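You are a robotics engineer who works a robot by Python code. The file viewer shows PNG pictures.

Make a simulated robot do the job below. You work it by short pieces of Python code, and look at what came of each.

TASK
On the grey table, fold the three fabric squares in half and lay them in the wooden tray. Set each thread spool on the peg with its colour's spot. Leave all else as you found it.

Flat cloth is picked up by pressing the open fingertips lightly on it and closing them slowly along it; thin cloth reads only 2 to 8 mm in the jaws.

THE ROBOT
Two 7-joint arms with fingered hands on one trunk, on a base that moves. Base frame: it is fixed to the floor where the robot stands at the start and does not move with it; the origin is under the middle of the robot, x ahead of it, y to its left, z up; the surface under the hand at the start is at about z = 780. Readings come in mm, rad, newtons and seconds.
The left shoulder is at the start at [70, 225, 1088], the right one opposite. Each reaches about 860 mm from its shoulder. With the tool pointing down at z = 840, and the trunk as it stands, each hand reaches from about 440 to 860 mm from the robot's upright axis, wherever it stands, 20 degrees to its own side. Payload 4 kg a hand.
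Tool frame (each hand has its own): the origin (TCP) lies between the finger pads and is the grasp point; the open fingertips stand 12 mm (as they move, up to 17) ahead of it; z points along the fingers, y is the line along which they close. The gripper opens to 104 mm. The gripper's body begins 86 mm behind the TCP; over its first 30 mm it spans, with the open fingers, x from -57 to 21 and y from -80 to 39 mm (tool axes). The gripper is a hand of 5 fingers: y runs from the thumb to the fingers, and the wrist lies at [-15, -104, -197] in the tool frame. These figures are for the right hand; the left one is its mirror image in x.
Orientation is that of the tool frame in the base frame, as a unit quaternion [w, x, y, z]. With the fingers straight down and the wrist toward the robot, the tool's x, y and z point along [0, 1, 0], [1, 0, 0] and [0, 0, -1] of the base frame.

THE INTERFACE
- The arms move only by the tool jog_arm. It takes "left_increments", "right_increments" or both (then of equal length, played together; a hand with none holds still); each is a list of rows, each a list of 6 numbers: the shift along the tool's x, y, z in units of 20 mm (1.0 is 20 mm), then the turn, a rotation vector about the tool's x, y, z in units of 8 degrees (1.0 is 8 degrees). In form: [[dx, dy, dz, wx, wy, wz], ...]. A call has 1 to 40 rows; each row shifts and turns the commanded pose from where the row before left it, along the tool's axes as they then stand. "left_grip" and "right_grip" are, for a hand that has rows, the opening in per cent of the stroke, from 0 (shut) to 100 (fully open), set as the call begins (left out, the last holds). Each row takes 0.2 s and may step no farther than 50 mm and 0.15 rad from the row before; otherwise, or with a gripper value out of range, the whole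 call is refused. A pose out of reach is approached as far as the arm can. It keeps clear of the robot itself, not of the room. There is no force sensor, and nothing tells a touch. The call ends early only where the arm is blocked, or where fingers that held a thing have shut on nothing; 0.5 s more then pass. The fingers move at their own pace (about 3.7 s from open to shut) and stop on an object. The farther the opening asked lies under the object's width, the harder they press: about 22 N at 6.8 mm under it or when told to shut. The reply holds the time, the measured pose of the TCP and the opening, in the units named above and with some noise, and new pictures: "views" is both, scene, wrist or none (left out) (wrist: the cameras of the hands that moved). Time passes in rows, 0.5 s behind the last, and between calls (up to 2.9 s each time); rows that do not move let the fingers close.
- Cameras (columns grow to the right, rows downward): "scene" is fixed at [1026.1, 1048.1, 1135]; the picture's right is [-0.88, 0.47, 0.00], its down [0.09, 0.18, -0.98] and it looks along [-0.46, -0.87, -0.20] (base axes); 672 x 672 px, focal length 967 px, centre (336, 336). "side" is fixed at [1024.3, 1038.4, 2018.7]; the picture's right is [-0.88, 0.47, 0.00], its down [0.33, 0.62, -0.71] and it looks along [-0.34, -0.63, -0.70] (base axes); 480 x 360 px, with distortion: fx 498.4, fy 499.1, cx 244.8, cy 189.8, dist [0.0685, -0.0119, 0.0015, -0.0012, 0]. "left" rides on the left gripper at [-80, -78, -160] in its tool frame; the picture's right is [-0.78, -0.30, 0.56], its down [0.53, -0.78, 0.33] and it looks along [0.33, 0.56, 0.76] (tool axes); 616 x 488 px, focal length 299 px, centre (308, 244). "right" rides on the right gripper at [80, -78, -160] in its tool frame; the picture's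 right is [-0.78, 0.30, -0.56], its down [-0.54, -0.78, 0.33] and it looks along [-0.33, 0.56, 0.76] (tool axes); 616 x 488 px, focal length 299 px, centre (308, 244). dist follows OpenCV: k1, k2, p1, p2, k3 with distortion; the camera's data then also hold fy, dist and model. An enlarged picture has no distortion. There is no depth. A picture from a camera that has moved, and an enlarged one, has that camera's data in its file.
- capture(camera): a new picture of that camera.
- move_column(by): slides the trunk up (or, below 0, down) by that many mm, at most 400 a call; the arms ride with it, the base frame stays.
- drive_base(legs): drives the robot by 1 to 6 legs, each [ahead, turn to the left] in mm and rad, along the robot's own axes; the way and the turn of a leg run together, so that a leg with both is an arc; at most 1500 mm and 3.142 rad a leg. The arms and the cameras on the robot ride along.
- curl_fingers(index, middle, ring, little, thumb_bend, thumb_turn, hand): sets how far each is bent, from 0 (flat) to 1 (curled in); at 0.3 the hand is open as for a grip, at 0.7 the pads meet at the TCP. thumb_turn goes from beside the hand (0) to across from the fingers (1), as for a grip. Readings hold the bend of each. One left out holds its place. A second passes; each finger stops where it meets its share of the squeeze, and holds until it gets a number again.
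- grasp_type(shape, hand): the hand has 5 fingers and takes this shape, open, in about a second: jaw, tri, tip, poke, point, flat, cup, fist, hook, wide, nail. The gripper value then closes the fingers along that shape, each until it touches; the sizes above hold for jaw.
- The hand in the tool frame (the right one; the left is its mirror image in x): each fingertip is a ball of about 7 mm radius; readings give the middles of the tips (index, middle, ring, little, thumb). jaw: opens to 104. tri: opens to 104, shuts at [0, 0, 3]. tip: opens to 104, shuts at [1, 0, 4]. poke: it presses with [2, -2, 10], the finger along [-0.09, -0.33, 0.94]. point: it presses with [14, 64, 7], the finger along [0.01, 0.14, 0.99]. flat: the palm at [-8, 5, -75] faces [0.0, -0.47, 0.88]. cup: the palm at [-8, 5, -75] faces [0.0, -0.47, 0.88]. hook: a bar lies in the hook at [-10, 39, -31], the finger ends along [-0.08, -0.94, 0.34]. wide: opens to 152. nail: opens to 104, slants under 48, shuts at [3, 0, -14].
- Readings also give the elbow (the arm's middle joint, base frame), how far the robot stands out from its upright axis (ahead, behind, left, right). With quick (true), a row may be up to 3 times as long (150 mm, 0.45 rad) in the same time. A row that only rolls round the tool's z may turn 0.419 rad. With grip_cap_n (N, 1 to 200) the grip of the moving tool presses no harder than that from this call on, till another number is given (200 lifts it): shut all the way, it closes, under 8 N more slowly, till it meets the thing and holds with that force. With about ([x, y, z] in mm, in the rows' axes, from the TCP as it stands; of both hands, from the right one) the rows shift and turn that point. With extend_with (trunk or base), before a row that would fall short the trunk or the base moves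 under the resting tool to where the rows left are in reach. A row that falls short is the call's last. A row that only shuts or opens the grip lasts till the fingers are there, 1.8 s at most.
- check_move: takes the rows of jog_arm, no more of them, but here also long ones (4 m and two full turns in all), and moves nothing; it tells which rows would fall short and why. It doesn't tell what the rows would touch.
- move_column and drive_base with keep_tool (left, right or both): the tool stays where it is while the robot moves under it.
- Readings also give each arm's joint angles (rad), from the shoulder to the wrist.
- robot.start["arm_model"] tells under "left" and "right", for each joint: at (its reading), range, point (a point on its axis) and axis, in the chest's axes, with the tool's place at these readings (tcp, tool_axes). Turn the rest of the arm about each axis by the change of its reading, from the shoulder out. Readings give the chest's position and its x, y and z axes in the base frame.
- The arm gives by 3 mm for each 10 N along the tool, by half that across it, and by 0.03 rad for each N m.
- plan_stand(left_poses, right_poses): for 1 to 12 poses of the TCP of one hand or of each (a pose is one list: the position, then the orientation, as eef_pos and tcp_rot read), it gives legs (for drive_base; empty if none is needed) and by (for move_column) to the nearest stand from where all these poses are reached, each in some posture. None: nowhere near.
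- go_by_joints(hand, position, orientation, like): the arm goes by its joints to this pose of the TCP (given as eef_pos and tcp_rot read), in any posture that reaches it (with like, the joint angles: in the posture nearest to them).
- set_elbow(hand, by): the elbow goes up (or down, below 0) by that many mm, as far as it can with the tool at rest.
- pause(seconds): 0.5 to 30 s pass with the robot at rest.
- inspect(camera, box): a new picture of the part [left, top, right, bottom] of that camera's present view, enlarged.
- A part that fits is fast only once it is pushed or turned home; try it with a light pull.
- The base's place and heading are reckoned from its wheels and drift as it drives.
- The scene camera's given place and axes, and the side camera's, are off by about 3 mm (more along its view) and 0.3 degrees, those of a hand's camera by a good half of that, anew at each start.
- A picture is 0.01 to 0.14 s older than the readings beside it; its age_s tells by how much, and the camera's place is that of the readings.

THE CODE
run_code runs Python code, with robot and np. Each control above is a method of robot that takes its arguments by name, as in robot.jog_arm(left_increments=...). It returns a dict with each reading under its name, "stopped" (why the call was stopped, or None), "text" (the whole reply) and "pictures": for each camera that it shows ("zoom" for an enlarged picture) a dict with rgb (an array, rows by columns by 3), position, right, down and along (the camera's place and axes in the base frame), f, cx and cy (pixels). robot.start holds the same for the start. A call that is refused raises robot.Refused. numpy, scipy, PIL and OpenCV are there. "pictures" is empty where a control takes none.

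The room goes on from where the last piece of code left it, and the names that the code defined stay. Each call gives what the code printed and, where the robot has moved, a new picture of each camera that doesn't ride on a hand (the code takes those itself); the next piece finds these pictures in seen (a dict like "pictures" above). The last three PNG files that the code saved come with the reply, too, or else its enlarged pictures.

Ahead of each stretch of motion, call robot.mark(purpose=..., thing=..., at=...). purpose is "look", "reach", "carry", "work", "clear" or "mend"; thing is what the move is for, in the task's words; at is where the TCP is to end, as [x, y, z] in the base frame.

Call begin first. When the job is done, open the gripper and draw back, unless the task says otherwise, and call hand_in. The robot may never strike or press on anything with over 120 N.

Request:
begin()

```text
The code runs in /workdir/runs/start0.
time: 0.0
left_eef_pos: [521.2, 208.4, 994.1]
left_tcp_rot: [0.0, 0.707, 0.707, 0.0]
left_finger_gap: 103.7
left_shape: jaw
left_bend: [0.3, 0.3, 0.3, 0.3, 0.3, 0.97]
left_fingertips: [[-5.9, 57.9, 3.7], [10.9, 58.6, 3.7], [28.3, 60.7, 0.1], [43.0, 56.6, -19.0], [-0.3, -58.7, 2.4]]
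left_joint angles: [1.382, 0.895, -0.986, 2.068, 1.089, -1.695, 0.993]
left_elbow: [287.0, 472.1, 1058.0]
right_eef_pos: [540.5, -283.6, 931.5]
right_tcp_rot: [0.0, 0.707, 0.707, 0.0]
right_finger_gap: 103.7
right_shape: jaw
right_bend: [0.3, 0.3, 0.3, 0.3, 0.3, 0.97]
right_fingertips: [[5.7, 58.6, 3.0], [-11.4, 58.8, 3.4], [-27.9, 58.7, -0.1], [-43.3, 56.9, -19.3], [0.2, -59.3, 1.6]]
right_joint angles: [0.761, 0.735, -0.311, 2.016, 0.759, -1.805, 0.532]
right_elbow: [255.0, -442.0, 920.0]
trunk travel left (down, up): [-583.0, 357.0]
robot x, y, heading: [-3.3, 1.5, -0.001]
stands out: [620.0, 270.0, 550.0, 520.0]
chest position: [0.2, 0.0, 1087.7]
chest axes: [[1.0, 0.0, -0.0002], [0.0, 1.0, 0.0], [0.0002, 0.0, 1.0]]
at 0 s; pictures: scene, side
```

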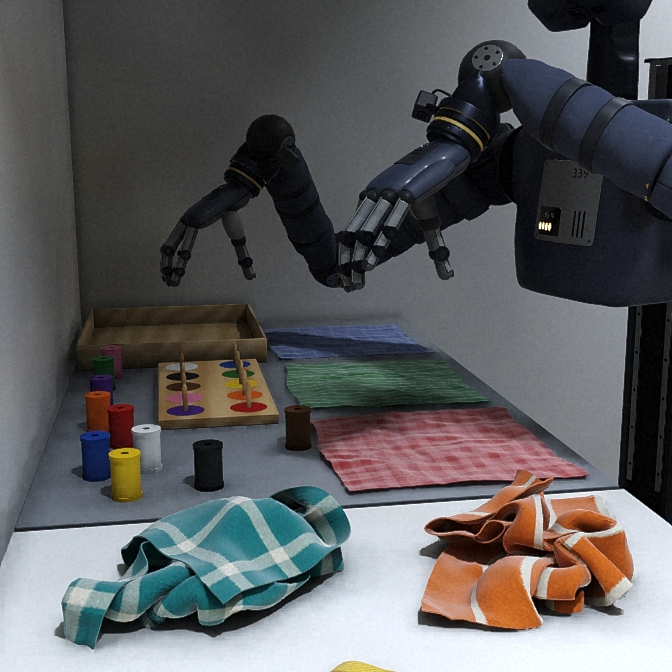

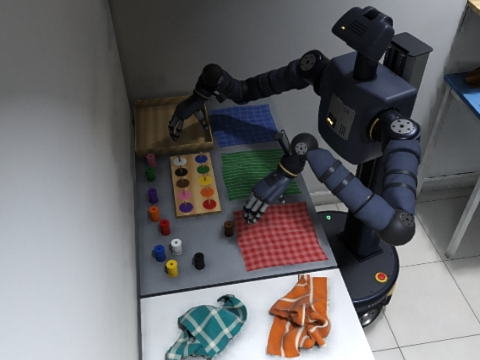

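```python
from PIL import Image
import cv2, json
print(robot.start.keys())
print(json.dumps(robot.start['arm_model'],default=str)[:5000])
def save(p,name,scale=1):
    im=Image.fromarray(p['rgb'])
    if scale!=1: im=im.resize((int(im.width*scale),int(im.height*scale)),Image.LANCZOS)
    im.save(name)
L0=robot.capture(camera='left')['pictures']
R0=robot.capture(camera='right')['pictures']
print(L0.keys())
L0=L0['left'];R0=R0['right']
print({k:v for k,v in L0.items() if k!='rgb'})
save(L0,'l0.png',2);save(R0,'r0.png',2)
Z=robot.inspect(camera='side',box=[120,80,360,300])['pictures']['zoom']
save(Z,'z0.png')
print({k:v for k,v in Z.items() if k!='rgb'},Z['rgb'].shape)
```

```text
dict_keys(['stopped', 'text', 'time', 'left_eef_pos', 'left_tcp_rot', 'left_finger_gap', 'left_shape', 'left_bend', 'left_fingertips', 'left_joint angles', 'left_elbow', 'right_eef_pos', 'right_tcp_rot', 'right_finger_gap', 'right_shape', 'right_bend', 'right_fingertips', 'right_joint angles', 'right_elbow', 'trunk travel left (down, up)', 'robot x, y, heading', 'stands out', 'chest position', 'chest axes', 'pictures', 'arm_model'])
{"left": {"at": [1.3823, 0.89553, -0.98541, 2.06909, 1.08891, -1.69524, 0.99222], "range": [[-1.15192, 2.96706], [-0.40143, 2.56563], [-2.56563, 2.56563], [0.03491, 2.51327], [-2.86234, 2.86234], [-2.00713, 2.00713], [-3.00197, 3.00197]], "point": [[69.8, 155.0, 0.1], [69.8, 225.0, 0.1], [130.6, 302.3, -11.5], [287.3, 472.2, -30.1], [340.8, 398.5, 14.1], [416.4, 223.4, 103.8], [449.5, 223.4, 59.9]], "axis": [[0.0, -1.0, 0.0], [0.1871, 0.0, 0.9823], [-0.6141, -0.7805, 0.117], [0.2676, -0.3454, -0.8995], [-0.3588, 0.8307, -0.4257], [-0.6684, -0.547, -0.504], [-0.602, -0.0002, 0.7985]], "slides": [false, false, false, false, false, false, false], "tcp": [520.9, 208.4, -93.4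], "tool_axes": [[-0.0003, 1.0, 0.0], [1.0, 0.0003, 0.0002], [0.0002, 0.0, -1.0]]}, "right": {"at": [0.76044, 0.73443, -0.31102, 2.01655, 0.75835, -1.80554, 0.5318], "range": [[-1.15192, 2.96706], [-0.40143, 2.56563], [-2.56563, 2.56563], [0.03491, 2.51327], [-2.86234, 2.86234], [-2.00713, 2.00713], [-3.00197, 3.00197]], "point": [[69.8, -155.0, 0.1], [69.8, -225.0, 0.1], [120.5, -291.3, -53.2], [255.3, -441.6, -167.2], [324.2, -402.7, -104.1], [435.7, -298.6, 41.3], [468.8, -298.6, -2.6]], "axis": [[0.0, -1.0, 0.0], [-0.7245, 0.0, -0.6893], [0.5116, -0.6701, -0.5377], [-0.218, -0.7066, 0.6732], [0.5292, 0.4939, 0.6899], [0.4057, -0.8614, 0.3055], [0.6017, 0.0001, -0.7987]], "slides": [false, false, false, false, false, false, false], "tcp": [540.1, -283.6, -155.9], "tool_axes": [[-0.0007, 1.0, -0.0005], [1.0, 0.0007, -0.0001], [-0.0001, -0.0005, -1.0]]}}
dict_keys(['left'])
{'position': array([ 443.7,  128.2, 1153.9]), 'right': array([-0.2954, -0.7763, -0.5568]), 'down': array([-0.7774,  0.5341, -0.3321]), 'along': array([ 0.5553,  0.3349, -0.7613]), 'f': 298.7, 'cx': 308.0, 'cy': 244.0, 'age_s': 0.025}
{'position': array([1024.3, 1038.4, 2018.7]), 'right': array([-0.883 ,  0.4694,  0.    ]), 'down': array([ 0.3283,  0.6175, -0.7148]), 'along': array([-0.3356, -0.6312, -0.6993]), 'f': 815.8, 'cx': 247.5, 'cy': 178.9, 'age_s': 0.056} (358, 480, 3)
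at 0 s; pictures: l0.png, r0.png, z0.png
```

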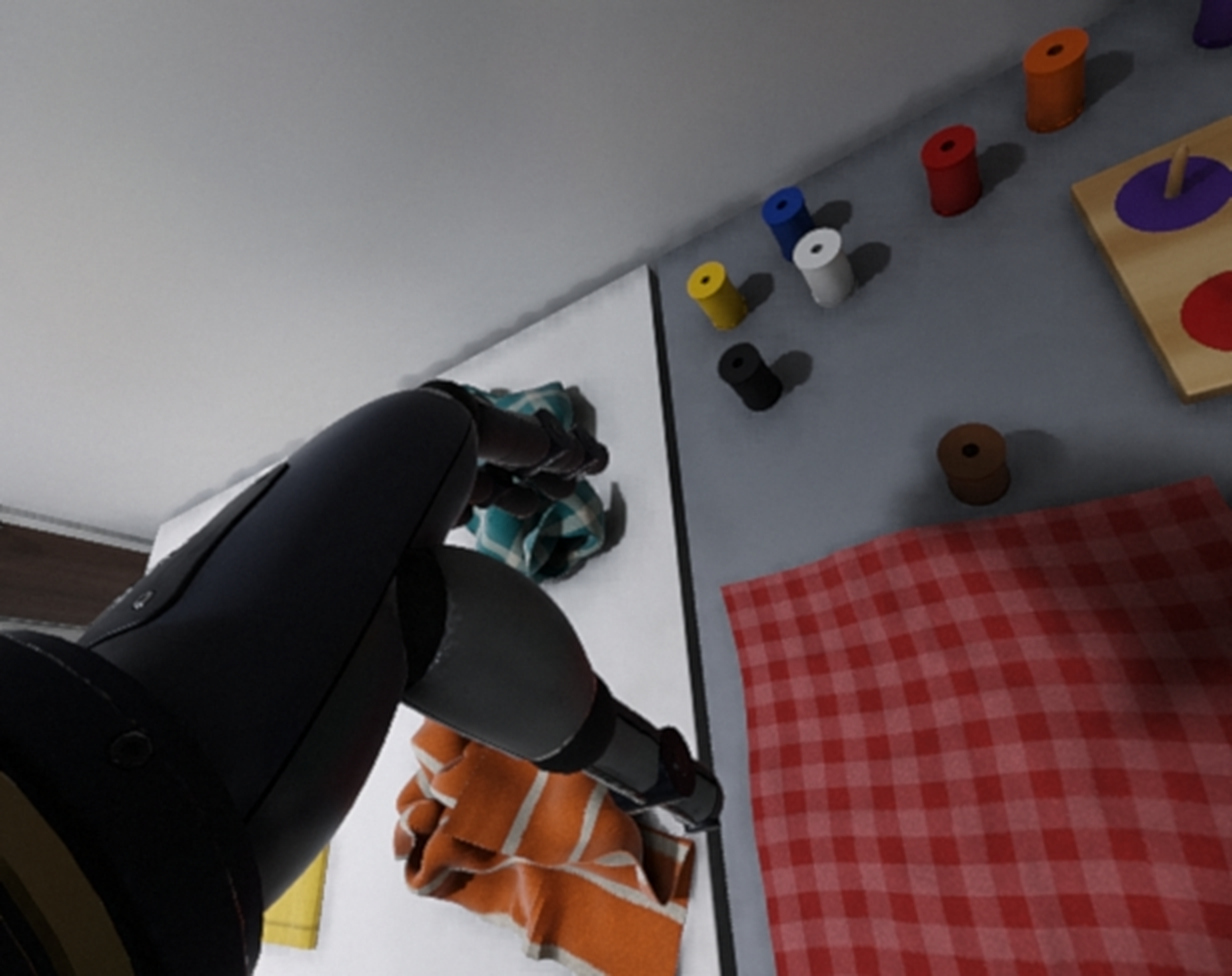

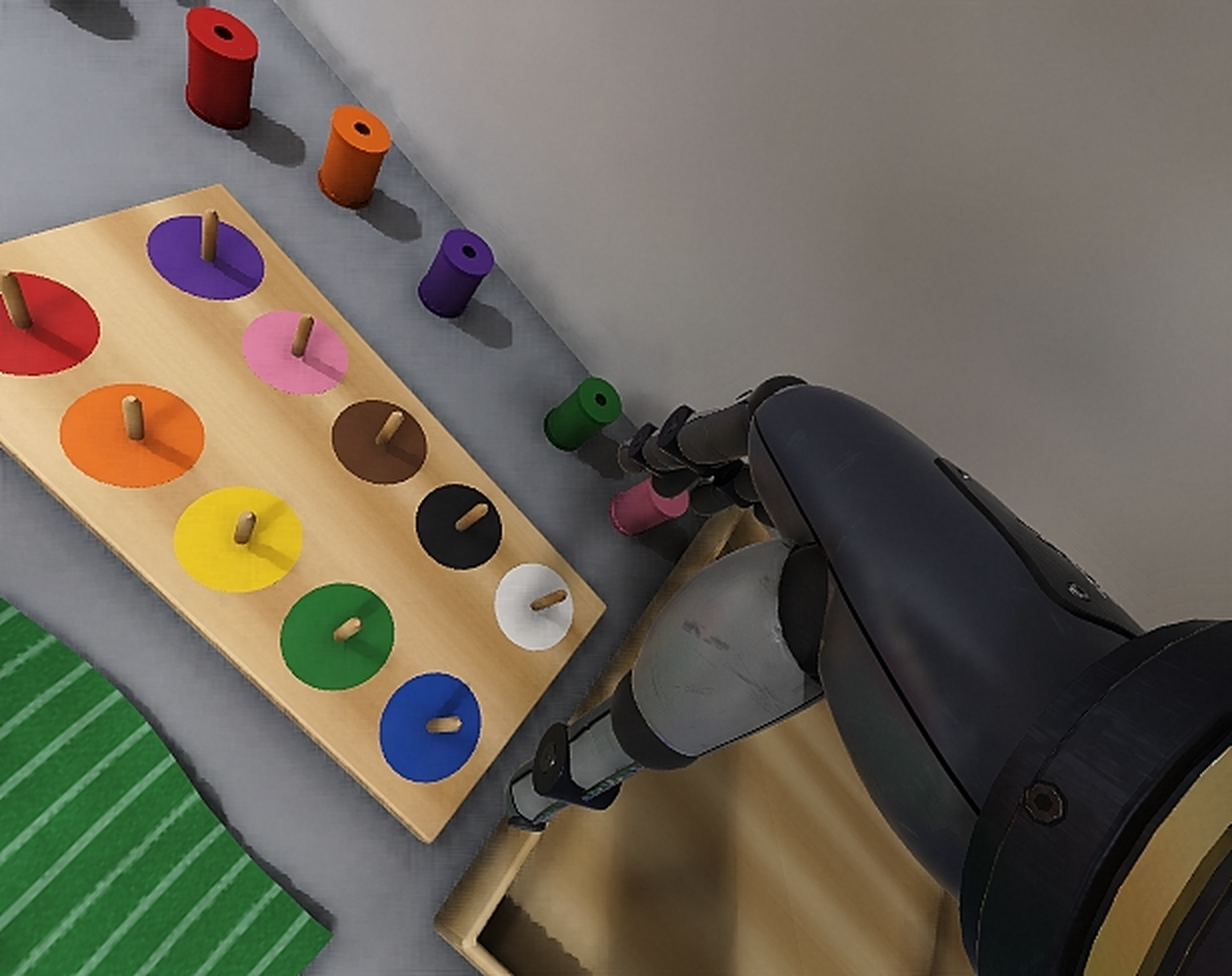

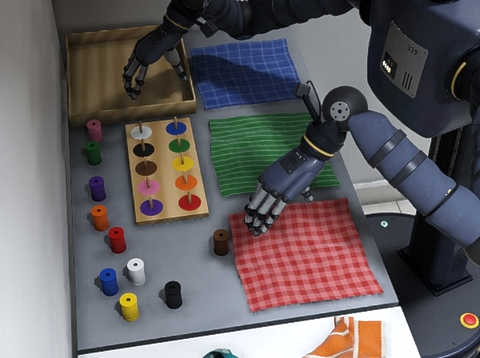

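```python
from scipy.spatial.transform import Rotation as Rot
def ray(p,u,v):
    d=np.array(p['along'])+np.array(p['right'])*(u-p['cx'])/p['f']+np.array(p['down'])*(v-p['cy'])/p['f']
    return d/np.linalg.norm(d)
def onz(p,u,v,z):
    d=ray(p,u,v);o=np.array(p['position']);return o+d*(z-o[2])/d[2]
def proj(p,X):
    d=np.array(X,float)-np.array(p['position'])
    w=d@np.array(p['along'])
    return np.stack([p['cx']+p['f']*(d@np.array(p['right']))/w,p['cy']+p['f']*(d@np.array(p['down']))/w],-1)
def tri(obs):
    A=np.zeros((3,3));b=np.zeros(3)
    for p,u,v in obs:
        d=ray(p,u,v);M=np.eye(3)-np.outer(d,d);A+=M;b+=M@np.array(p['position'])
    X=np.linalg.solve(A,b)
    return X,[np.round(proj(p,X)-[u,v],1) for p,u,v in obs]
def zoom(cam,box): return robot.inspect(camera=cam,box=box)['pictures']['zoom']
S1=zoom('scene',[60,320,330,520]);save(S1,'a.png',2)
D1=zoom('side',[135,140,245,290]);save(D1,'b.png',2)
D2=zoom('side',[130,85,290,175]);save(D2,'c.png',2)
for p in (S1,D1,D2): print(p['rgb'].shape,p['f'],p['cx'],p['cy'])
```

```text
(672, 672, 3) 2407.0 686.9 126.9
(358, 480, 3) 1195.5 370.7 119.1
(358, 480, 3) 1499.7 343.8 358.4
at 0 s; pictures: a.png, b.png, c.png
```

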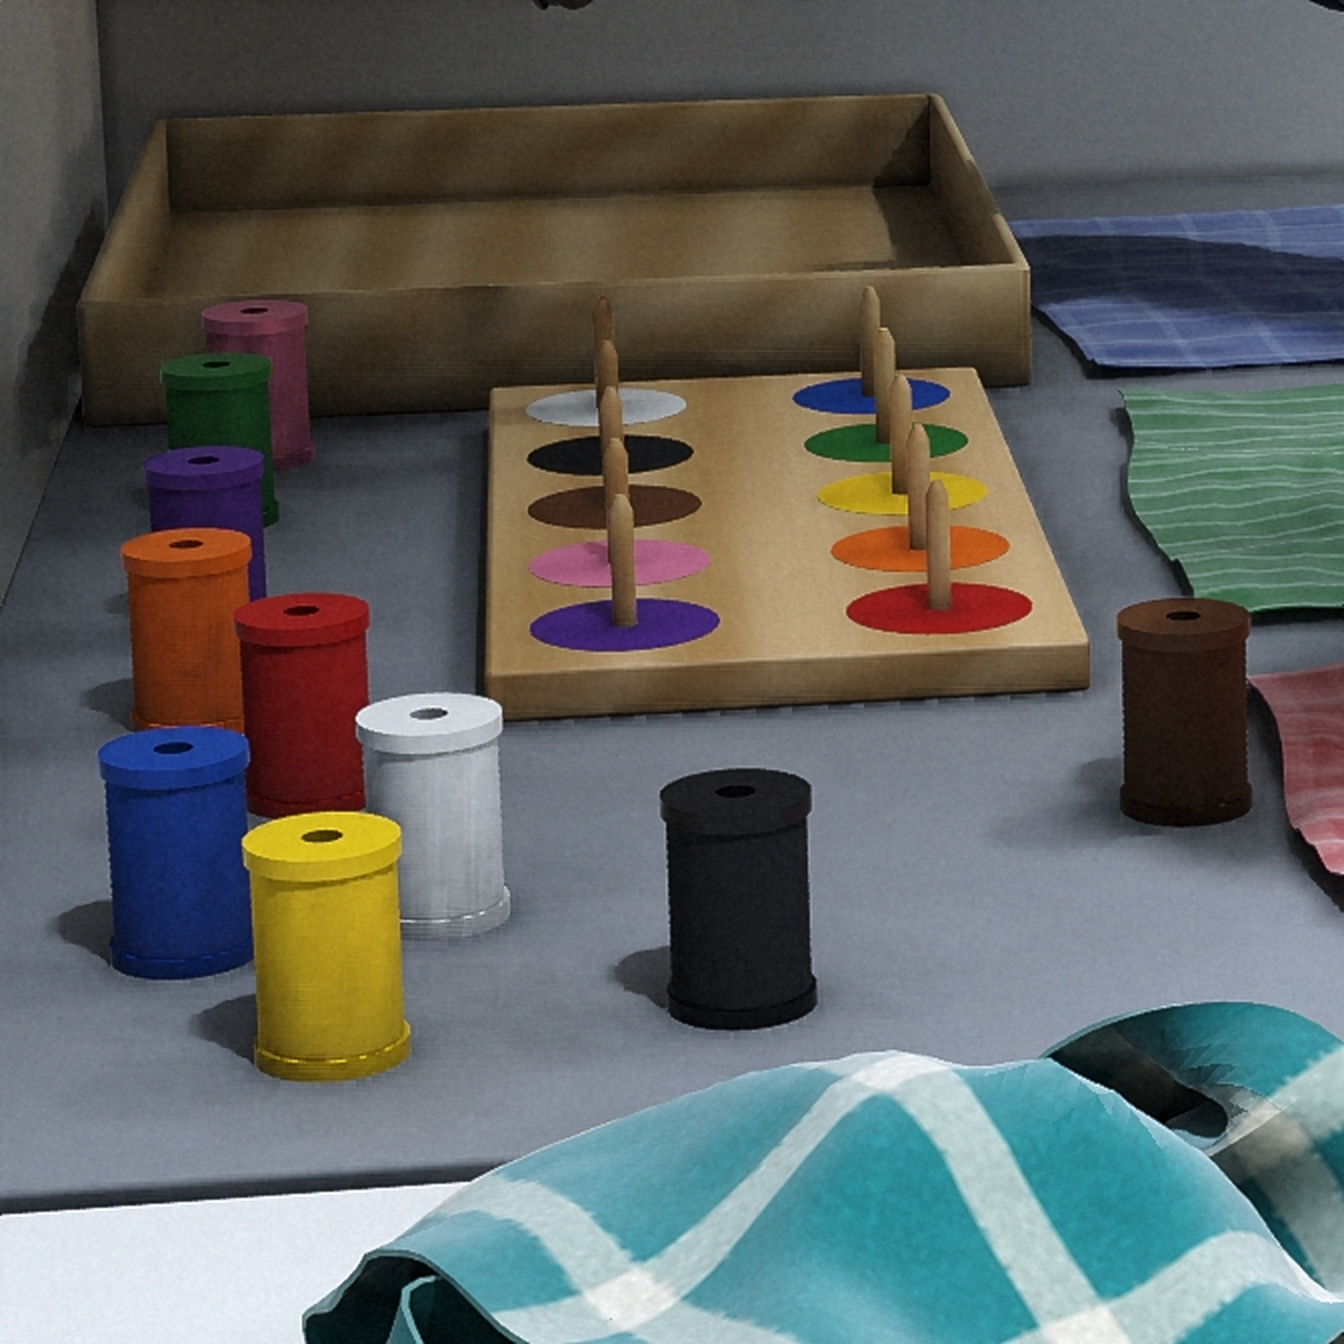

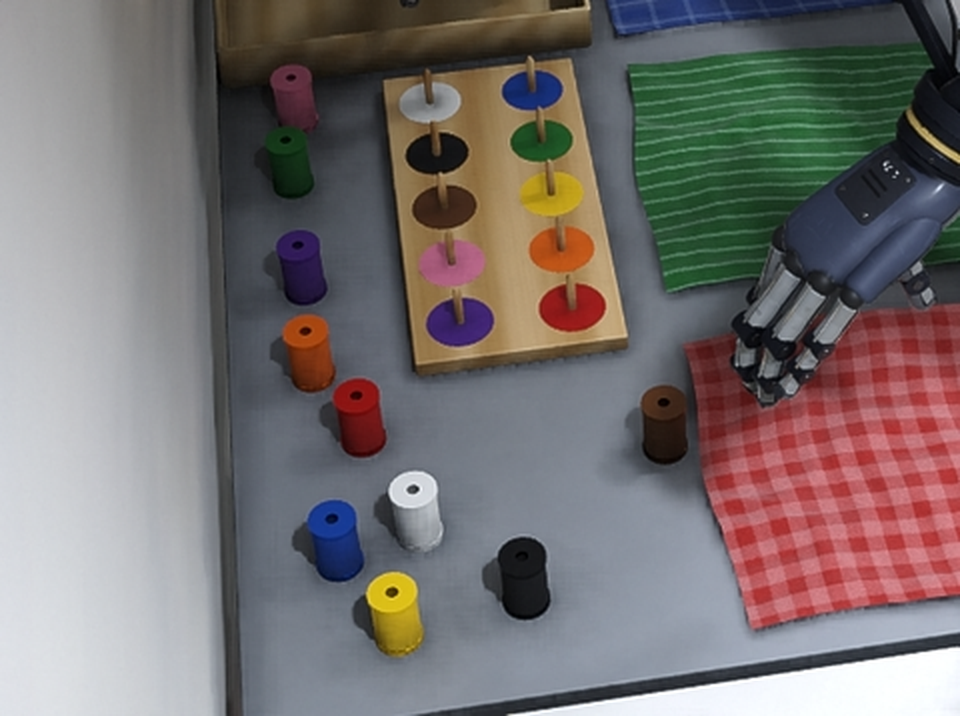

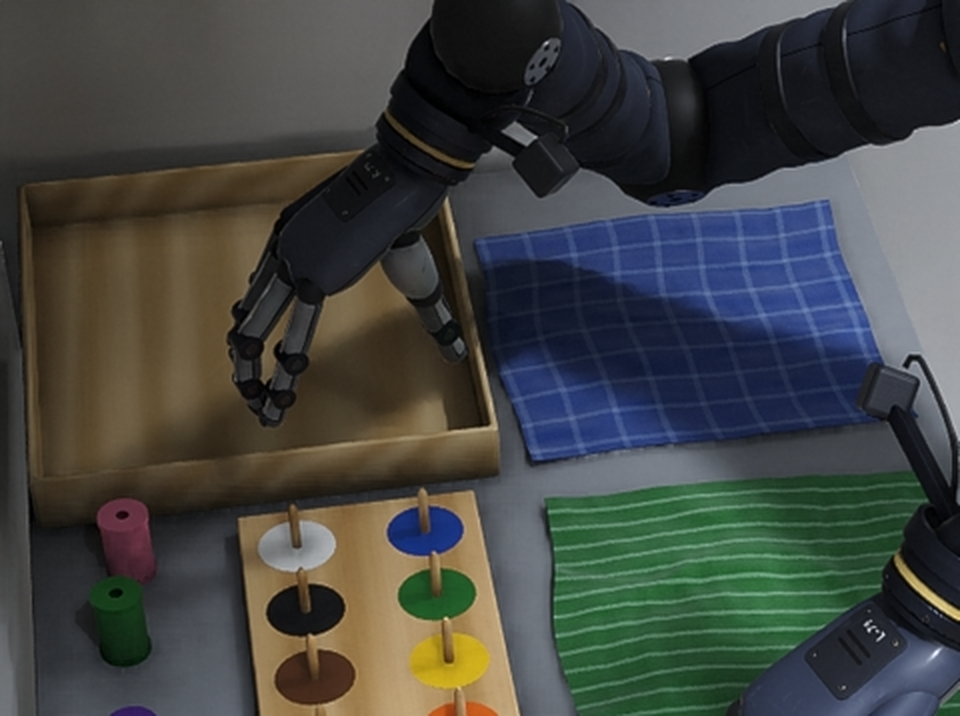

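```python
np.set_printoptions(precision=1,suppress=True,linewidth=160)
sp_obs={
'pink':[(S1,255,311),(D1,291,77),(D2,123,515)],
'green':[(S1,216,365),(D1,286,140),(D2,116,593),(R0,600,400)],
'purple':[(S1,203,460),(D1,298,245),(R0,469,251)],
'orange':[(S1,186,544),(D1,305,331),(R0,361,128),(L0,1055,50)],
'red':[(S1,302,610),(D1,356,396),(R0,222,33),(L0,948,146)],
'white':[(S1,429,713),(D1,413,490),(L0,817,249)],
'blue':[(S1,174,748),(D1,332,519),(L0,782,205)],
'yellow':[(S1,322,836),(D1,392,593),(L0,706,280)],
'black':[(S1,735,791),(D1,522,557),(L0,738,363)],
'brown':[(S1,1184,616),(D1,664,402),(L0,970,451)]}
for k,o in sp_obs.items():
    X,r=tri([(p,u/2,v/2) for p,u,v in o]);print(k,X,r)
pg_obs={
'white':[(S1,606,407),(D1,430,102),(D2,297,545),(R0,534,606)],
'black':[(S1,610,454),(D1,437,153),(D2,306,609),(R0,459,526)],
'brown':[(S1,614,507),(D1,444,206),(D2,315,675),(R0,380,442)],
'pink':[(S1,619,563),(D1,452,262),(R0,297,352)],
'purple':[(S1,625,624),(D1,460,321),(R0,207,258),(L0,1173,194)],
'blue':[(S1,871,396),(D1,533,90),(D2,425,530),(R0,431,726)],
'green':[(S1,886,442),(D1,541,140),(D2,437,594),(R0,338,636)],
'yellow':[(S1,902,493),(D1,551,193),(D2,449,660),(R0,240,539)],
'orange':[(S1,920,548),(D1,561,249),(R0,135,435)],
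'red':[(S1,939,608),(D1,572,307),(R0,21,323)]}
for k,o in pg_obs.items():
    X,r=tri([(p,u/2,v/2) for p,u,v in o]);print('peg',k,X,r)
print('tray')
for o in [[(S1,80,303),(D2,29,482)],[(S1,1029,265),(D2,498,428)],[(S1,158,120),(D2,20,186)]]:
    X,r=tri([(p,u/2,v/2) for p,u,v in o]);print(X,r)
print(onz(S1,933/2,94/2,822))
print('tips')
for o in [[(S1,603,296),(D2,293,505),(R0,564,597)],[(S1,871,286),(D2,422,488),(R0,458,724)],[(S1,937,476),(D1,571,274)],[(S1,621,490),(D1,457,288),(R0,212,212),(L0,1183,147)]]:
    X,r=tri([(p,u/2,v/2) for p,u,v in o]);print(X,r)
S2=zoom('scene',[250,280,610,520]);save(S2,'a.png',2)
D3=zoom('side',[200,90,350,290]);save(D3,'b.png',3)
```

```text
pink [ 671.2 -352.   828.6] [array([-11.1,   0.3]), array([ 2.3, -0.3]), array([ 2.7, -0.6])]
green [ 700.1 -286.7  828.8] [array([-12. ,  -0.4]), array([ 1.9, -0.8]), array([ 2.5, -0.7]), array([-1.2,  0.4])]
purple [ 730.5 -178.1  828.8] [array([-10.5,  -0.7]), array([ 2.4, -1.4]), array([-2.2,  0.7])]
orange [757.4 -93.9 829.3] [array([-13.5,  -0.2]), array([ 2. , -0.1]), array([-3.4, -3.1]), array([ 4.8, -0.3])]
red [748.4 -22.7 828.8] [array([-13.9,   0.9]), array([ 1.9, -0.3]), array([-4.5, -4.1]), array([3.8, 0.1])]
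white [745.5  73.2 831.1] [array([-10.6,  -2.6]), array([ 2.9, -0.1]), array([0.3, 0.9])]
blue [799.9  71.4 831. ] [array([-10.9,  -3.2]), array([3. , 0.1]), array([0.5, 0.8])]
yellow [788.3 142.6 830.6] [array([-11. ,  -2.4]), array([ 2.9, -0.2]), array([0.3, 0.8])]
black [706.1 154.6 830.6] [array([-10.7,  -1.8]), array([ 2.7, -0.3]), array([0.1, 1. ])]
brown [570.4  81.7 831.6] [array([-11. ,  -2.6]), array([2.3, 0.1]), array([0.3, 2.3])]
peg white [ 578.  -309.9  798.2] [array([-12.1,  -0.7]), array([ 1.8, -0.7]), array([ 2.2, -0.4]), array([-2. ,  1.1])]
peg black [ 595.9 -253.6  797.8] [array([-12.2,  -0.2]), array([ 1.7, -0.8]), array([ 2. , -0.5]), array([-2.2,  0.9])]
peg brown [ 613.8 -197.9  797.2] [array([-12.4,  -0.4]), array([ 1.8, -0.8]), array([ 2. , -0.3]), array([-2.2,  0.9])]
peg pink [ 631.1 -141.2  797.1] [array([-11.4,  -0.5]), array([ 2., -1.]), array([-3.5,  1.2])]
peg purple [650.9 -82.1 797.4] [array([-13.7,   0.4]), array([1.6, 0.1]), array([-4.8, -2.8]), array([5.5, 0.5])]
peg blue [ 502.3 -285.9  798. ] [array([-12.3,  -0.3]), array([ 1.2, -0.6]), array([ 2.1, -0.4]), array([-3.5,  2.3])]
peg green [ 520.2 -229.8  797.5] [array([-12.7,   0.5]), array([ 1.7, -0.5]), array([ 1.8, -0.8]), array([-3.4,  1.7])]
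peg yellow [ 538.2 -173.6  796.9] [array([-13. ,   0.9]), array([ 1.5, -0.6]), array([ 1.8, -0.7]), array([-4. ,  1.5])]
peg orange [ 555.6 -116.9  796.6] [array([-12.3,   1. ]), array([ 2. , -1.1]), array([-5.5,  1.5])]
peg red [573.6 -60.1 796.4] [array([-12.3,   1.3]), array([ 1.9, -1. ]), array([-6.1,  1. ])]
tray
[ 707.6 -415.4  822.6] [array([-9.2,  0.3]), array([ 4.6, -0.8])]
[ 429.9 -323.9  824.5] [array([-7.7, -0.1]), array([ 4.1, -0.3])]
[ 607.1 -723.9  823. ] [array([-7.8,  0.1]), array([ 4.3, -0.7])]
[ 322.3 -646.   822. ]
tips
[ 576.2 -309.7  832. ] [array([-9.6, -0.3]), array([ 3.1, -1.6]), array([-2.6,  0.9])]
[ 501.3 -285.6  832.6] [array([-12. ,  -1.1]), array([ 2.7, -0.9]), array([-4.7,  3.4])]
[573.5 -54.2 833.3] [array([-7.9, -0. ]), array([ 3. , -0.3])]
[650.7 -82.2 831.3] [array([-13.5,   2.5]), array([ 1.2, -0.3]), array([-6.5, -3.9]), array([ 6.7, -0.6])]
at 0 s; pictures: a.png, b.png
```

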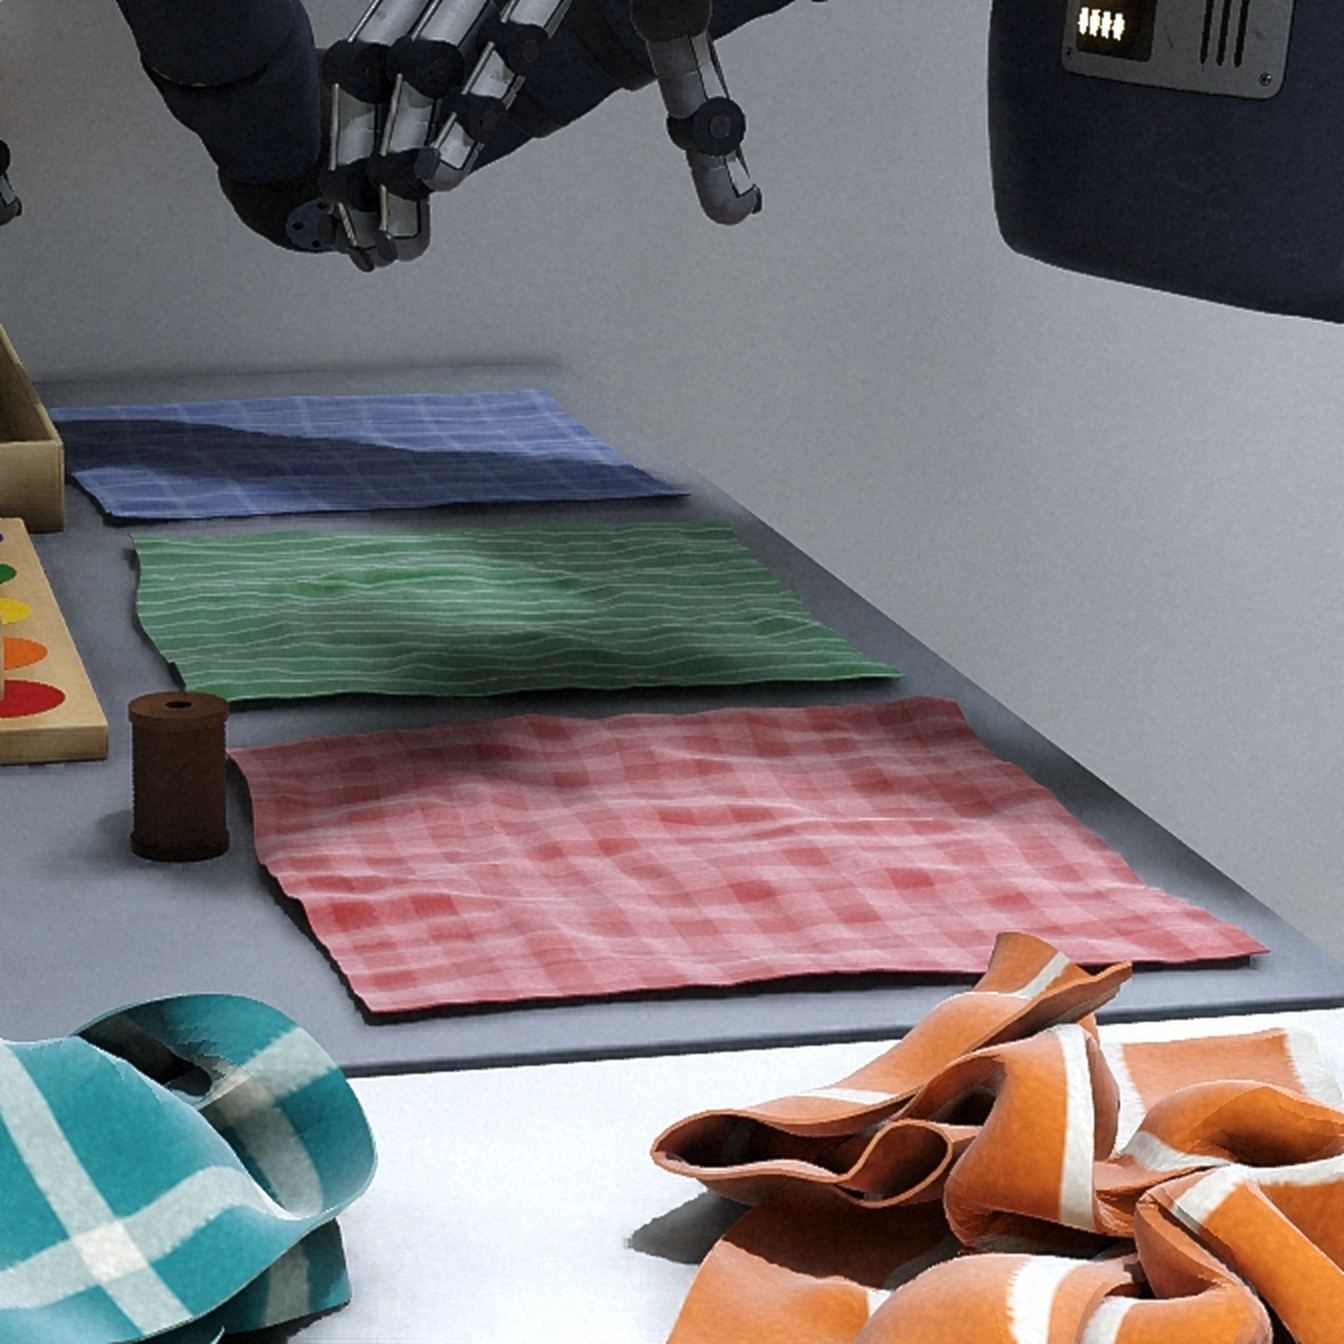

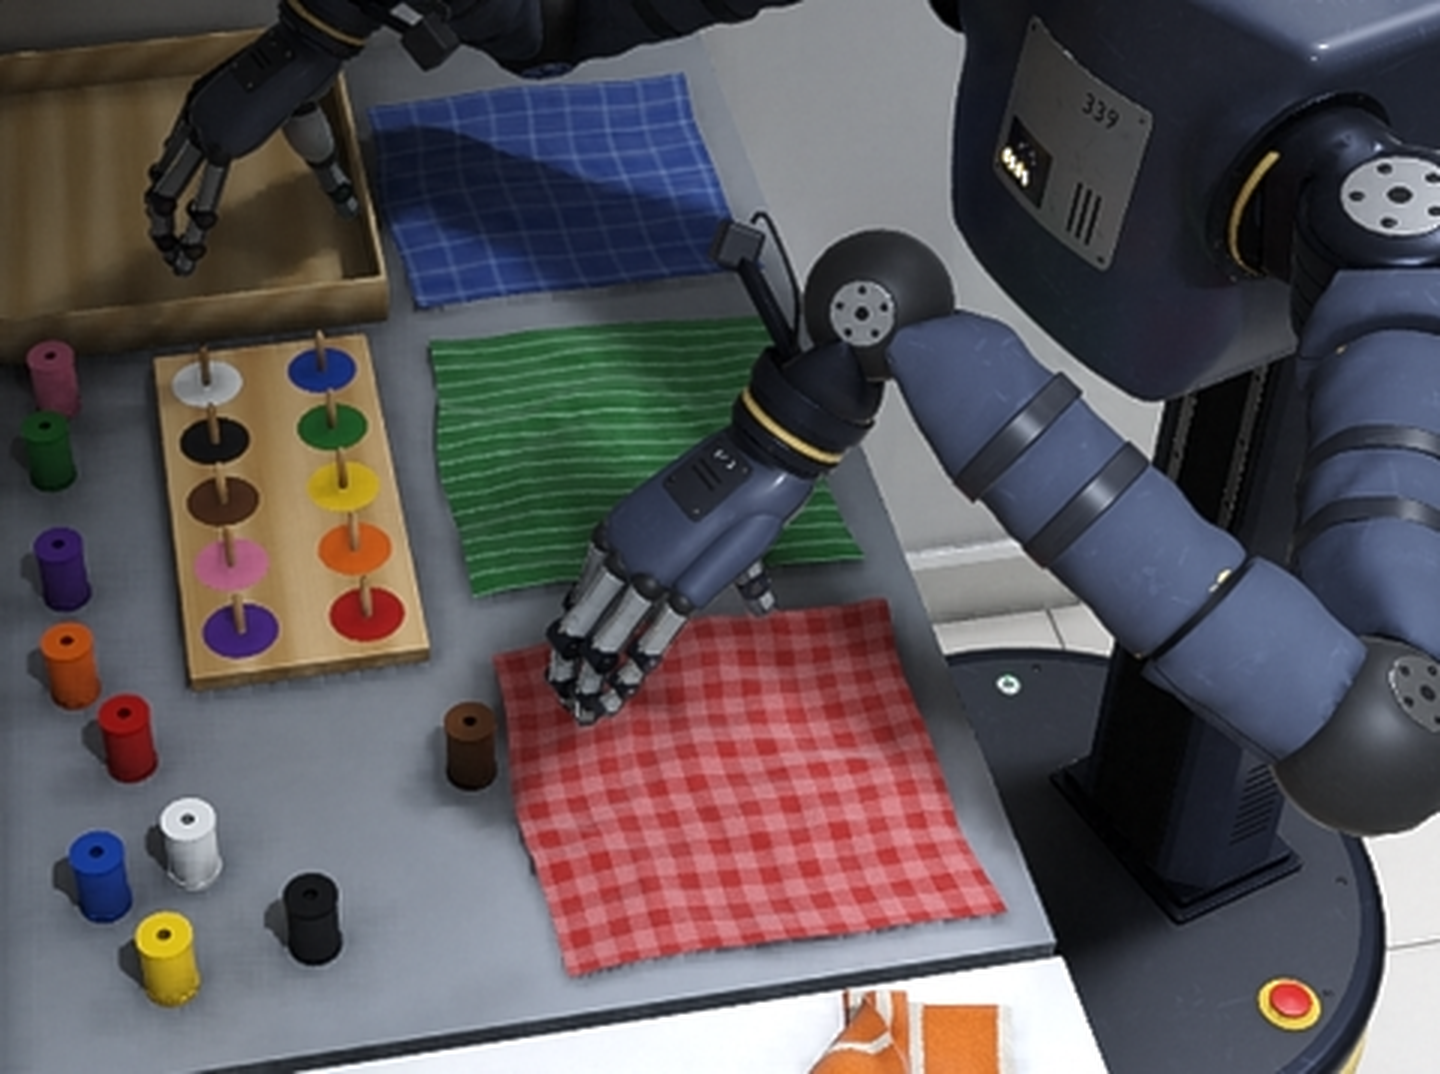

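```python
cl={'red':[((230,749),(494,657)),((955,699),(886,600)),((1270,951),(1006,910)),((369,1012),(571,975))],
'green':[((131,533),(430,341)),((730,523),None),((904,676),(864,558)),(None,(474,597))],
'blue':[(None,(369,107)),((549,390),(683,73)),((690,493),None),((110,515),(417,307))]}
for k,cs in cl.items():
    for a,b in cs:
        s=k+' '
        if a: s+=str(onz(S2,a[0]/2,a[1]/2,784))
        if b: s+=str(onz(D3,b[0]/3,b[1]/3,784))
        if a and b: s+=str(tri([(S2,a[0]/2,a[1]/2),(D3,b[0]/3,b[1]/3)]))
        print(s)
print('L0 red',onz(L0,722/2,587/2,784),onz(L0,1210/2,477/2,784))
print('R0 green',onz(R0,333/2,932/2,784))
print('table',onz(D3,1054/3,945/3,780),onz(D3,700/3,35/3,780),onz(D1,240/2,700/2,780),onz(D1,220/2,100/2,780),onz(L0,655/2,263/2,780),onz(R0,275/2,0,780))
print('board',[onz(R0,u/2,v/2,797) for u,v in [(221,184),(606,606),(429,838)]],onz(D1,626/2,337/2,797))
```

```text
red [504.   -5.4 784. ][517.4   0.7 784. ](array([515.2,   6.8, 788.8]), [array([-6.8, -0.1]), array([ 2.5, -0.1])])
red [248.7  59.6 784. ][272.9  74.1 784. ](array([275.2,  85.2, 794.2]), [array([-7.1, -0.5]), array([2.7, 0.3])])
red [331.7 311.8 784. ][348. 316. 784.](array([348.5, 323.1, 790.9]), [array([-8.1, -0.9]), array([2.6, 0.5])])
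red [581.3 234.5 784. ][590.4 239.  784. ](array([589.3, 243.2, 788.4]), [array([-5.3, -0.1]), array([ 1.8, -0.1])])
green [ 398.7 -311.4  784. ][ 418.2 -293.6  784. ](array([ 417.5, -282.7,  792. ]), [array([-5.9, -0.1]), array([ 2.4, -0.1])])
green [ 162.9 -208.1  784. ]
green [246.2  26.4 784. ][264.6  35.2 784. ](array([265.3,  43.7, 791. ]), [array([-6.4, -0.4]), array([2.4, 0.2])])
green [504.8 -52.2 784. ]
blue [ 335.8 -570.9  784. ]
blue [  74.3 -502.3  784. ][  95.2 -495.4  784. ](array([  92.8, -485.8,  788.7]), [array([-6.8, -0.3]), array([3. , 0.1])])
blue [ 145.1 -265.8  784. ]
blue [ 392.3 -346.8  784. ][ 409.8 -331.9  784. ](array([ 408.7, -322.4,  790.7]), [array([-5.5, -0.1]), array([ 2.3, -0.1])])
L0 red [594.9 243.7 784. ] [521.7   1.9 784. ]
R0 green [ 423.5 -291.6  784. ]
table [336.  347.1 780. ] [  53.2 -540.4  780. ] [895.6 135.5 780. ] [ 719.3 -409.8  780. ] [904.5 174.4 780. ] [855.9   7.5 780. ]
board [array([693.9, -64.8, 797. ]), array([ 602.7, -353.6,  797. ]), array([ 464.8, -309. ,  797. ])] [555.9 -14.8 797. ]
at 0 s; pictures: none, as the robot has not moved
```

```python
from scipy.optimize import least_squares
AM=robot.start['arm_model']
TH=np.radians(-17.6)
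U=np.array([np.cos(TH),np.sin(TH),0]);V=np.array([-np.sin(TH),np.cos(TH),0]);ZZ=np.array([0,0,1.])
def W(u,v,z): return U*u+V*v+ZZ*z
def T(p): p=np.array(p,float); return np.stack([p@U,p@V,p[...,2]],-1)
def Rdown(yaw,pitch=0,roll=0):
    # yaw (deg, table frame) ; pitch>0 fingers point forward ; roll about the closing line
    R=np.array([[0,1,0],[1,0,0],[0,0,-1.]]).T
    return Rot.from_euler('z',TH+np.radians(yaw)).as_matrix()@Rot.from_euler('y',-np.radians(pitch)).as_matrix()@Rot.from_euler('x',np.radians(roll)).as_matrix()@R
def q2R(q): return Rot.from_quat([q[1],q[2],q[3],q[0]]).as_matrix()
def R2q(R): x=Rot.from_matrix(R).as_quat(); return [x[3],x[0],x[1],x[2]]
def rod(a,t):
    K=np.array([[0,-a[2],a[1]],[a[2],0,-a[0]],[-a[1],a[0],0]]);return np.eye(3)+np.sin(t)*K+(1-np.cos(t))*K@K
MM={h:dict(at=np.array(AM[h]['at']),P=np.array(AM[h]['point']),A=np.array(AM[h]['axis'])/np.linalg.norm(AM[h]['axis'],axis=1)[:,None],tcp=np.array(AM[h]['tcp']),R=np.array(AM[h]['tool_axes']).T,rng=np.array(AM[h]['range'])) for h in ('left','right')}
def fk(h,q):
    m=MM[h];R=np.eye(3);t=np.zeros(3);pts=[];ax=[]
    for i in range(7):
        pts.append(R@m['P'][i]+t);ax.append(R@m['A'][i])
        Ri=rod(m['A'][i],q[i]-m['at'][i]);t=t+R@(m['P'][i]-Ri@m['P'][i]);R=R@Ri
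    return R@m['tcp']+t,R@m['R'],np.array(pts),np.array(ax)
def ik(h,p,R,q0,it=60,center=0.05):
    m=MM[h];q=np.array(q0,float);lo=m['rng'][:,0]+.03;hi=m['rng'][:,1]-.03;mid=(lo+hi)/2
    for k in range(it):
        pp,RR,pts,ax=fk(h,q)
        e=np.r_[(p-pp)/300,Rot.from_matrix(R@RR.T).as_rotvec()]
        J=np.vstack([np.cross(ax,pp-pts).T/300,ax.T])
        Ji=J.T@np.linalg.inv(J@J.T+1e-4*np.eye(6))
        g=-((q-mid)/((hi-lo)/2))**5*center*(k<it-10)
        dq=Ji@e+(np.eye(7)-Ji@J)@g*4
        n=np.abs(dq).max()
        if n>.3:dq*=.3/n
        q=np.clip(q+dq,lo,hi)
    pp,RR,pts,ax=fk(h,q)
    return q,np.linalg.norm(p-pp)+300*np.linalg.norm(Rot.from_matrix(R@RR.T).as_rotvec()),pts
def tochest(base,p,R):
    x,y,th,zc=base;Rb=Rot.from_euler('z',th).as_matrix()
    return Rb.T@(p-np.array([x,y,zc])),Rb.T@R
def test(base,h,p,R,q0=None):
    pc,Rc=tochest(base,p,R)
    q,e,pts=ik(h,pc,Rc,MM[h]['at'] if q0 is None else q0)
    m=MM[h];mar=np.minimum(q-m['rng'][:,0],m['rng'][:,1]-q)
    return e,mar.min(),mar.argmin(),q,pts
for h in MM:
    P=MM[h]['P'];print(h,np.linalg.norm(P[3]-P[1]),np.linalg.norm(P[5]-P[3]),np.linalg.norm(MM[h]['tcp']-P[5]))
def pose(p,R): return [float(x) for x in list(p)+R2q(R)]
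for name,v0,u0,z0 in [('red',283,367,795),('green',-15,367,795),('blue',-315,367,795),('tray',-343,660,810),('trayfar',-343,760,810)]:
    r=robot.plan_stand(left_poses=[pose(W(u0,v0+105,z),Rdown(0)) for z in (z0,980)],right_poses=[pose(W(u0,v0-105,z),Rdown(0)) for z in (z0,980)])
    print(name,r['text'])
```

```text
left 330.64502113293645 310.640403038626 223.68077700151167
right 330.62834119294735 310.5888117753117 223.63407611542567
red legs: []
by: 0.0
green legs: [[0.0, -0.785], [-106.1, 0.0], [0.0, 0.785]]
by: 0.0
blue legs: [[0.0, 0.785], [-106.1, 0.0], [0.0, -0.785]]
by: 0.0
tray legs: [[0.0, -0.983], [270.4, 0.0], [0.0, 0.983]]
by: 0.0
trayfar legs: [[0.0, -0.983], [270.4, 0.0], [0.0, 0.721]]
by: 0.0
at 0 s; pictures: scene, side
```

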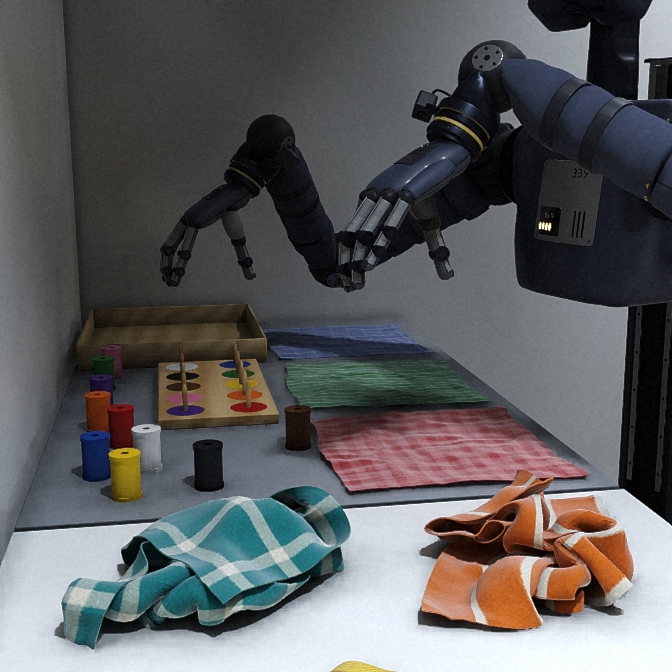

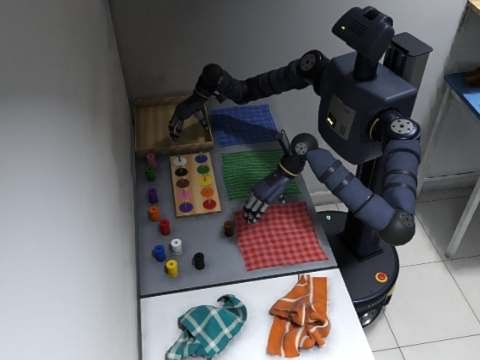

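```python
print('wall base',T(onz(D3,960/3,590/3,0)),T(onz(D3,1040/3,580/3,0)))
print('table end',T(onz(S2,553/2,362/2,780)),T(onz(S2,100/2,380/2,780)),T(onz(D2,840/2,120/2,780)))
A=zoom('side',[280,0,480,360]);save(A,'a.png',3)
def rep(base,label,items):
    s=label+': '
    for h,p,R in items:
        e,m,i,q,pts=test(base,h,p,R)
        s+=f' {h[0]} e{e:.0f} m{m:.2f}(j{i+1}) el{np.round(pts[3]).astype(int)} wr{np.round(pts[5]).astype(int)} |'
    print(s)
for bu,bv in [(0,0),(-60,-20)]:
  for zc in (1088,1200):
    b=W(bu,bv,0)
    print('base',bu,bv,zc)
    for name,u0,v0,hd in [('red',367,283,17.6),('green',367,-15,0),('blue',367,-315,-30),('tray',660,-343,-30),('trayfar',760,-343,-30)]:
        base=(b[0],b[1],TH+np.radians(hd),zc)
        for z in (795,930):
            rep(base,f'{name} {z}',[('left',W(u0,v0+105,z),Rdown(0)),('right',W(u0,v0-105,z),Rdown(0))])
```

```text
wall base [-112.4 -574.9    0. ] [-199.7 -574.     0. ]
table end [ 196.6 -553.5  780. ] [ 443.3 -545.4  780. ] [ 208.5 -547.9  780. ]
base 0 0 1088
red 795:  l e0 m0.32(j4) el[163 534 -72] wr[372 305 -96] | r e0 m0.05(j6) el[ 144 -102 -298] wr[300  76 -96] |
red 930:  l e0 m0.27(j4) el[176 537 -26] wr[372 305  39] | r e0 m0.40(j2) el[ 361 -206  155] wr[300  76  39] |
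green 795:  l e0 m0.03(j4) el[332 408 -85] wr[263 105 -96] | r e27 m0.03(j4) el[ 263 -439 -162] wr[ 274 -134 -102] |
green 930:  l e33 m0.03(j4) el[328 402 106] wr[278 102  43] | r e65 m0.03(j4) el[ 306 -441   81] wr[ 293 -133   47] |
blue 795:  l e0 m0.27(j6) el[400 245   9] wr[325 -38 -96] | r e0 m0.54(j4) el[ 231 -459 -168] wr[ 445 -245  -96] |
blue 930:  l e0 m0.42(j6) el[356 245 164] wr[325 -38  39] | r e0 m0.51(j4) el[ 269 -481  -61] wr[ 445 -245   39] |
tray 795:  l e0 m0.56(j6) el[378 309 -85] wr[593  85 -96] | r e37 m0.33(j4) el[ 390 -200  -78] wr[ 688 -118 -105] |
tray 930:  l e0 m0.48(j6) el[387 317  23] wr[593  85  39] | r e24 m0.33(j4) el[ 399 -199   -9] wr[ 697 -121   32] |
trayfar 795:  l e0 m0.53(j2) el[391 248 -77] wr[679 135 -96] | r e182 m0.29(j2) el[ 383 -171  -91] wr[ 670  -60 -134] |
trayfar 930:  l e0 m0.57(j2) el[398 261  -3] wr[679 135  39] | r e164 m0.28(j2) el[ 395 -171  -27] wr[687 -67  -2] |
base 0 0 1200
red 795:  l e0 m0.50(j4) el[ 164  518 -120] wr[ 372  305 -208] | r e0 m0.26(j2) el[ 133 -162 -318] wr[ 300   76 -208] |
red 930:  l e0 m0.29(j4) el[164 535 -64] wr[372 305 -73] | r e0 m0.28(j6) el[ 399 -204   16] wr[300  76 -73] |
green 795:  l e0 m0.25(j4) el[ 210  410 -235] wr[ 263  105 -208] | r e0 m0.21(j4) el[  91 -380 -291] wr[ 263 -135 -208] |
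green 930:  l e16 m0.03(j4) el[345 403 -44] wr[269 104 -75] | r e46 m0.03(j4) el[ 297 -443 -101] wr[ 283 -134  -81] |
blue 795:  l e0 m0.11(j6) el[ 339  272 -186] wr[ 325  -38 -208] | r e0 m0.71(j4) el[ 192 -425 -233] wr[ 445 -245 -208] |
blue 930:  l e0 m0.31(j6) el[398 242  40] wr[325 -38 -73] | r e0 m0.52(j4) el[ 240 -465 -151] wr[ 445 -245  -73] |
tray 795:  l e0 m0.62(j2) el[ 355  279 -158] wr[ 593   85 -208] | r e94 m0.33(j4) el[ 370 -200 -136] wr[ 652 -110 -230] |
tray 930:  l e0 m0.54(j6) el[381 312 -67] wr[593  85 -73] | r e31 m0.33(j4) el[ 393 -200  -66] wr[ 692 -119  -81] |
trayfar 795:  l e20 m0.37(j4) el[ 378  222 -119] wr[ 663  136 -209] | r e233 m0.31(j2) el[ 362 -175 -146] wr[ 629  -60 -255] |
trayfar 930:  l e0 m0.55(j2) el[392 254 -66] wr[679 135 -73] | r e175 m0.29(j2) el[ 386 -171  -80] wr[ 675  -61 -110] |
base -60 -20 1088
red 795:  l e0 m0.54(j4) el[204 513 -89] wr[435 306 -96] | r e0 m0.16(j6) el[ 387 -233  -94] wr[363  77 -96] |
red 930:  l e0 m0.50(j4) el[220 518 -32] wr[435 306  39] | r e0 m0.44(j6) el[ 376 -222  124] wr[363  77  39] |
green 795:  l e0 m0.18(j4) el[307 435 -94] wr[323 125 -96] | r e0 m0.19(j4) el[ 293 -420 -146] wr[ 323 -115  -96] |
green 930:  l e0 m0.13(j4) el[317 435  64] wr[323 125  39] | r e0 m0.14(j4) el[ 325 -425   65] wr[ 323 -115   39] |
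blue 795:  l e0 m0.29(j6) el[390 308 -12] wr[367  10 -96] | r e0 m0.71(j4) el[ 279 -417 -170] wr[ 487 -198  -96] |
blue 930:  l e0 m0.40(j6) el[360 304 138] wr[367  10  39] | r e0 m0.67(j4) el[ 316 -439  -58] wr[ 487 -198   39] |
tray 795:  l e0 m0.67(j6) el[378 306 -89] wr[635 132 -96] | r e117 m0.30(j2) el[ 385 -174  -86] wr[ 674  -66 -123] |
tray 930:  l e0 m0.54(j6) el[387 317   2] wr[635 132  39] | r e100 m0.29(j2) el[ 396 -173  -20] wr[687 -71  12] |
trayfar 795:  l e33 m0.33(j4) el[394 239 -63] wr[ 697  181 -102] | r e248 m0.23(j2) el[ 378 -153  -95] wr[ 657  -24 -143] |
trayfar 930:  l e24 m0.33(j4) el[400 238   4] wr[704 181  33] | r e234 m0.23(j2) el[ 391 -153  -34] wr[676 -30 -18] |
base -60 -20 1200
red 795:  l e0 m0.71(j4) el[ 201  496 -136] wr[ 435  306 -208] | r e0 m0.26(j6) el[ 230 -192 -287] wr[ 363   77 -208] |
red 930:  l e0 m0.52(j4) el[206 515 -80] wr[435 306 -73] | r e0 m0.28(j6) el[ 400 -227  -22] wr[363  77 -73] |
green 795:  l e0 m0.37(j4) el[ 236  423 -206] wr[ 323  125 -208] | r e0 m0.38(j4) el[ 155 -364 -287] wr[ 323 -115 -208] |
green 930:  l e0 m0.15(j4) el[316 436 -65] wr[323 125 -73] | r e0 m0.17(j4) el[ 314 -424  -99] wr[ 323 -115  -73] |
blue 795:  l e0 m0.20(j6) el[ 326  317 -188] wr[ 367   10 -208] | r e0 m0.88(j4) el[ 240 -384 -235] wr[ 487 -198 -208] |
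blue 930:  l e0 m0.31(j6) el[390 306  19] wr[367  10 -73] | r e0 m0.69(j4) el[ 287 -422 -152] wr[ 487 -198  -73] |
tray 795:  l e0 m0.59(j2) el[ 363  270 -146] wr[ 635  132 -208] | r e174 m0.31(j2) el[ 364 -177 -143] wr[ 634  -64 -248] |
tray 930:  l e0 m0.64(j6) el[380 310 -75] wr[635 132 -73] | r e111 m0.29(j2) el[ 388 -173  -75] wr[678 -67 -99] |
trayfar 795:  l e69 m0.33(j4) el[ 379  241 -117] wr[ 667  182 -217] | r e288 m0.26(j2) el[ 359 -159 -145] wr[ 619  -28 -256] |
trayfar 930:  l e29 m0.33(j4) el[396 239 -52] wr[700 181 -79] | r e243 m0.23(j2) el[ 381 -153  -85] wr[ 662  -25 -121] |
at 0 s; pictures: a.png
```

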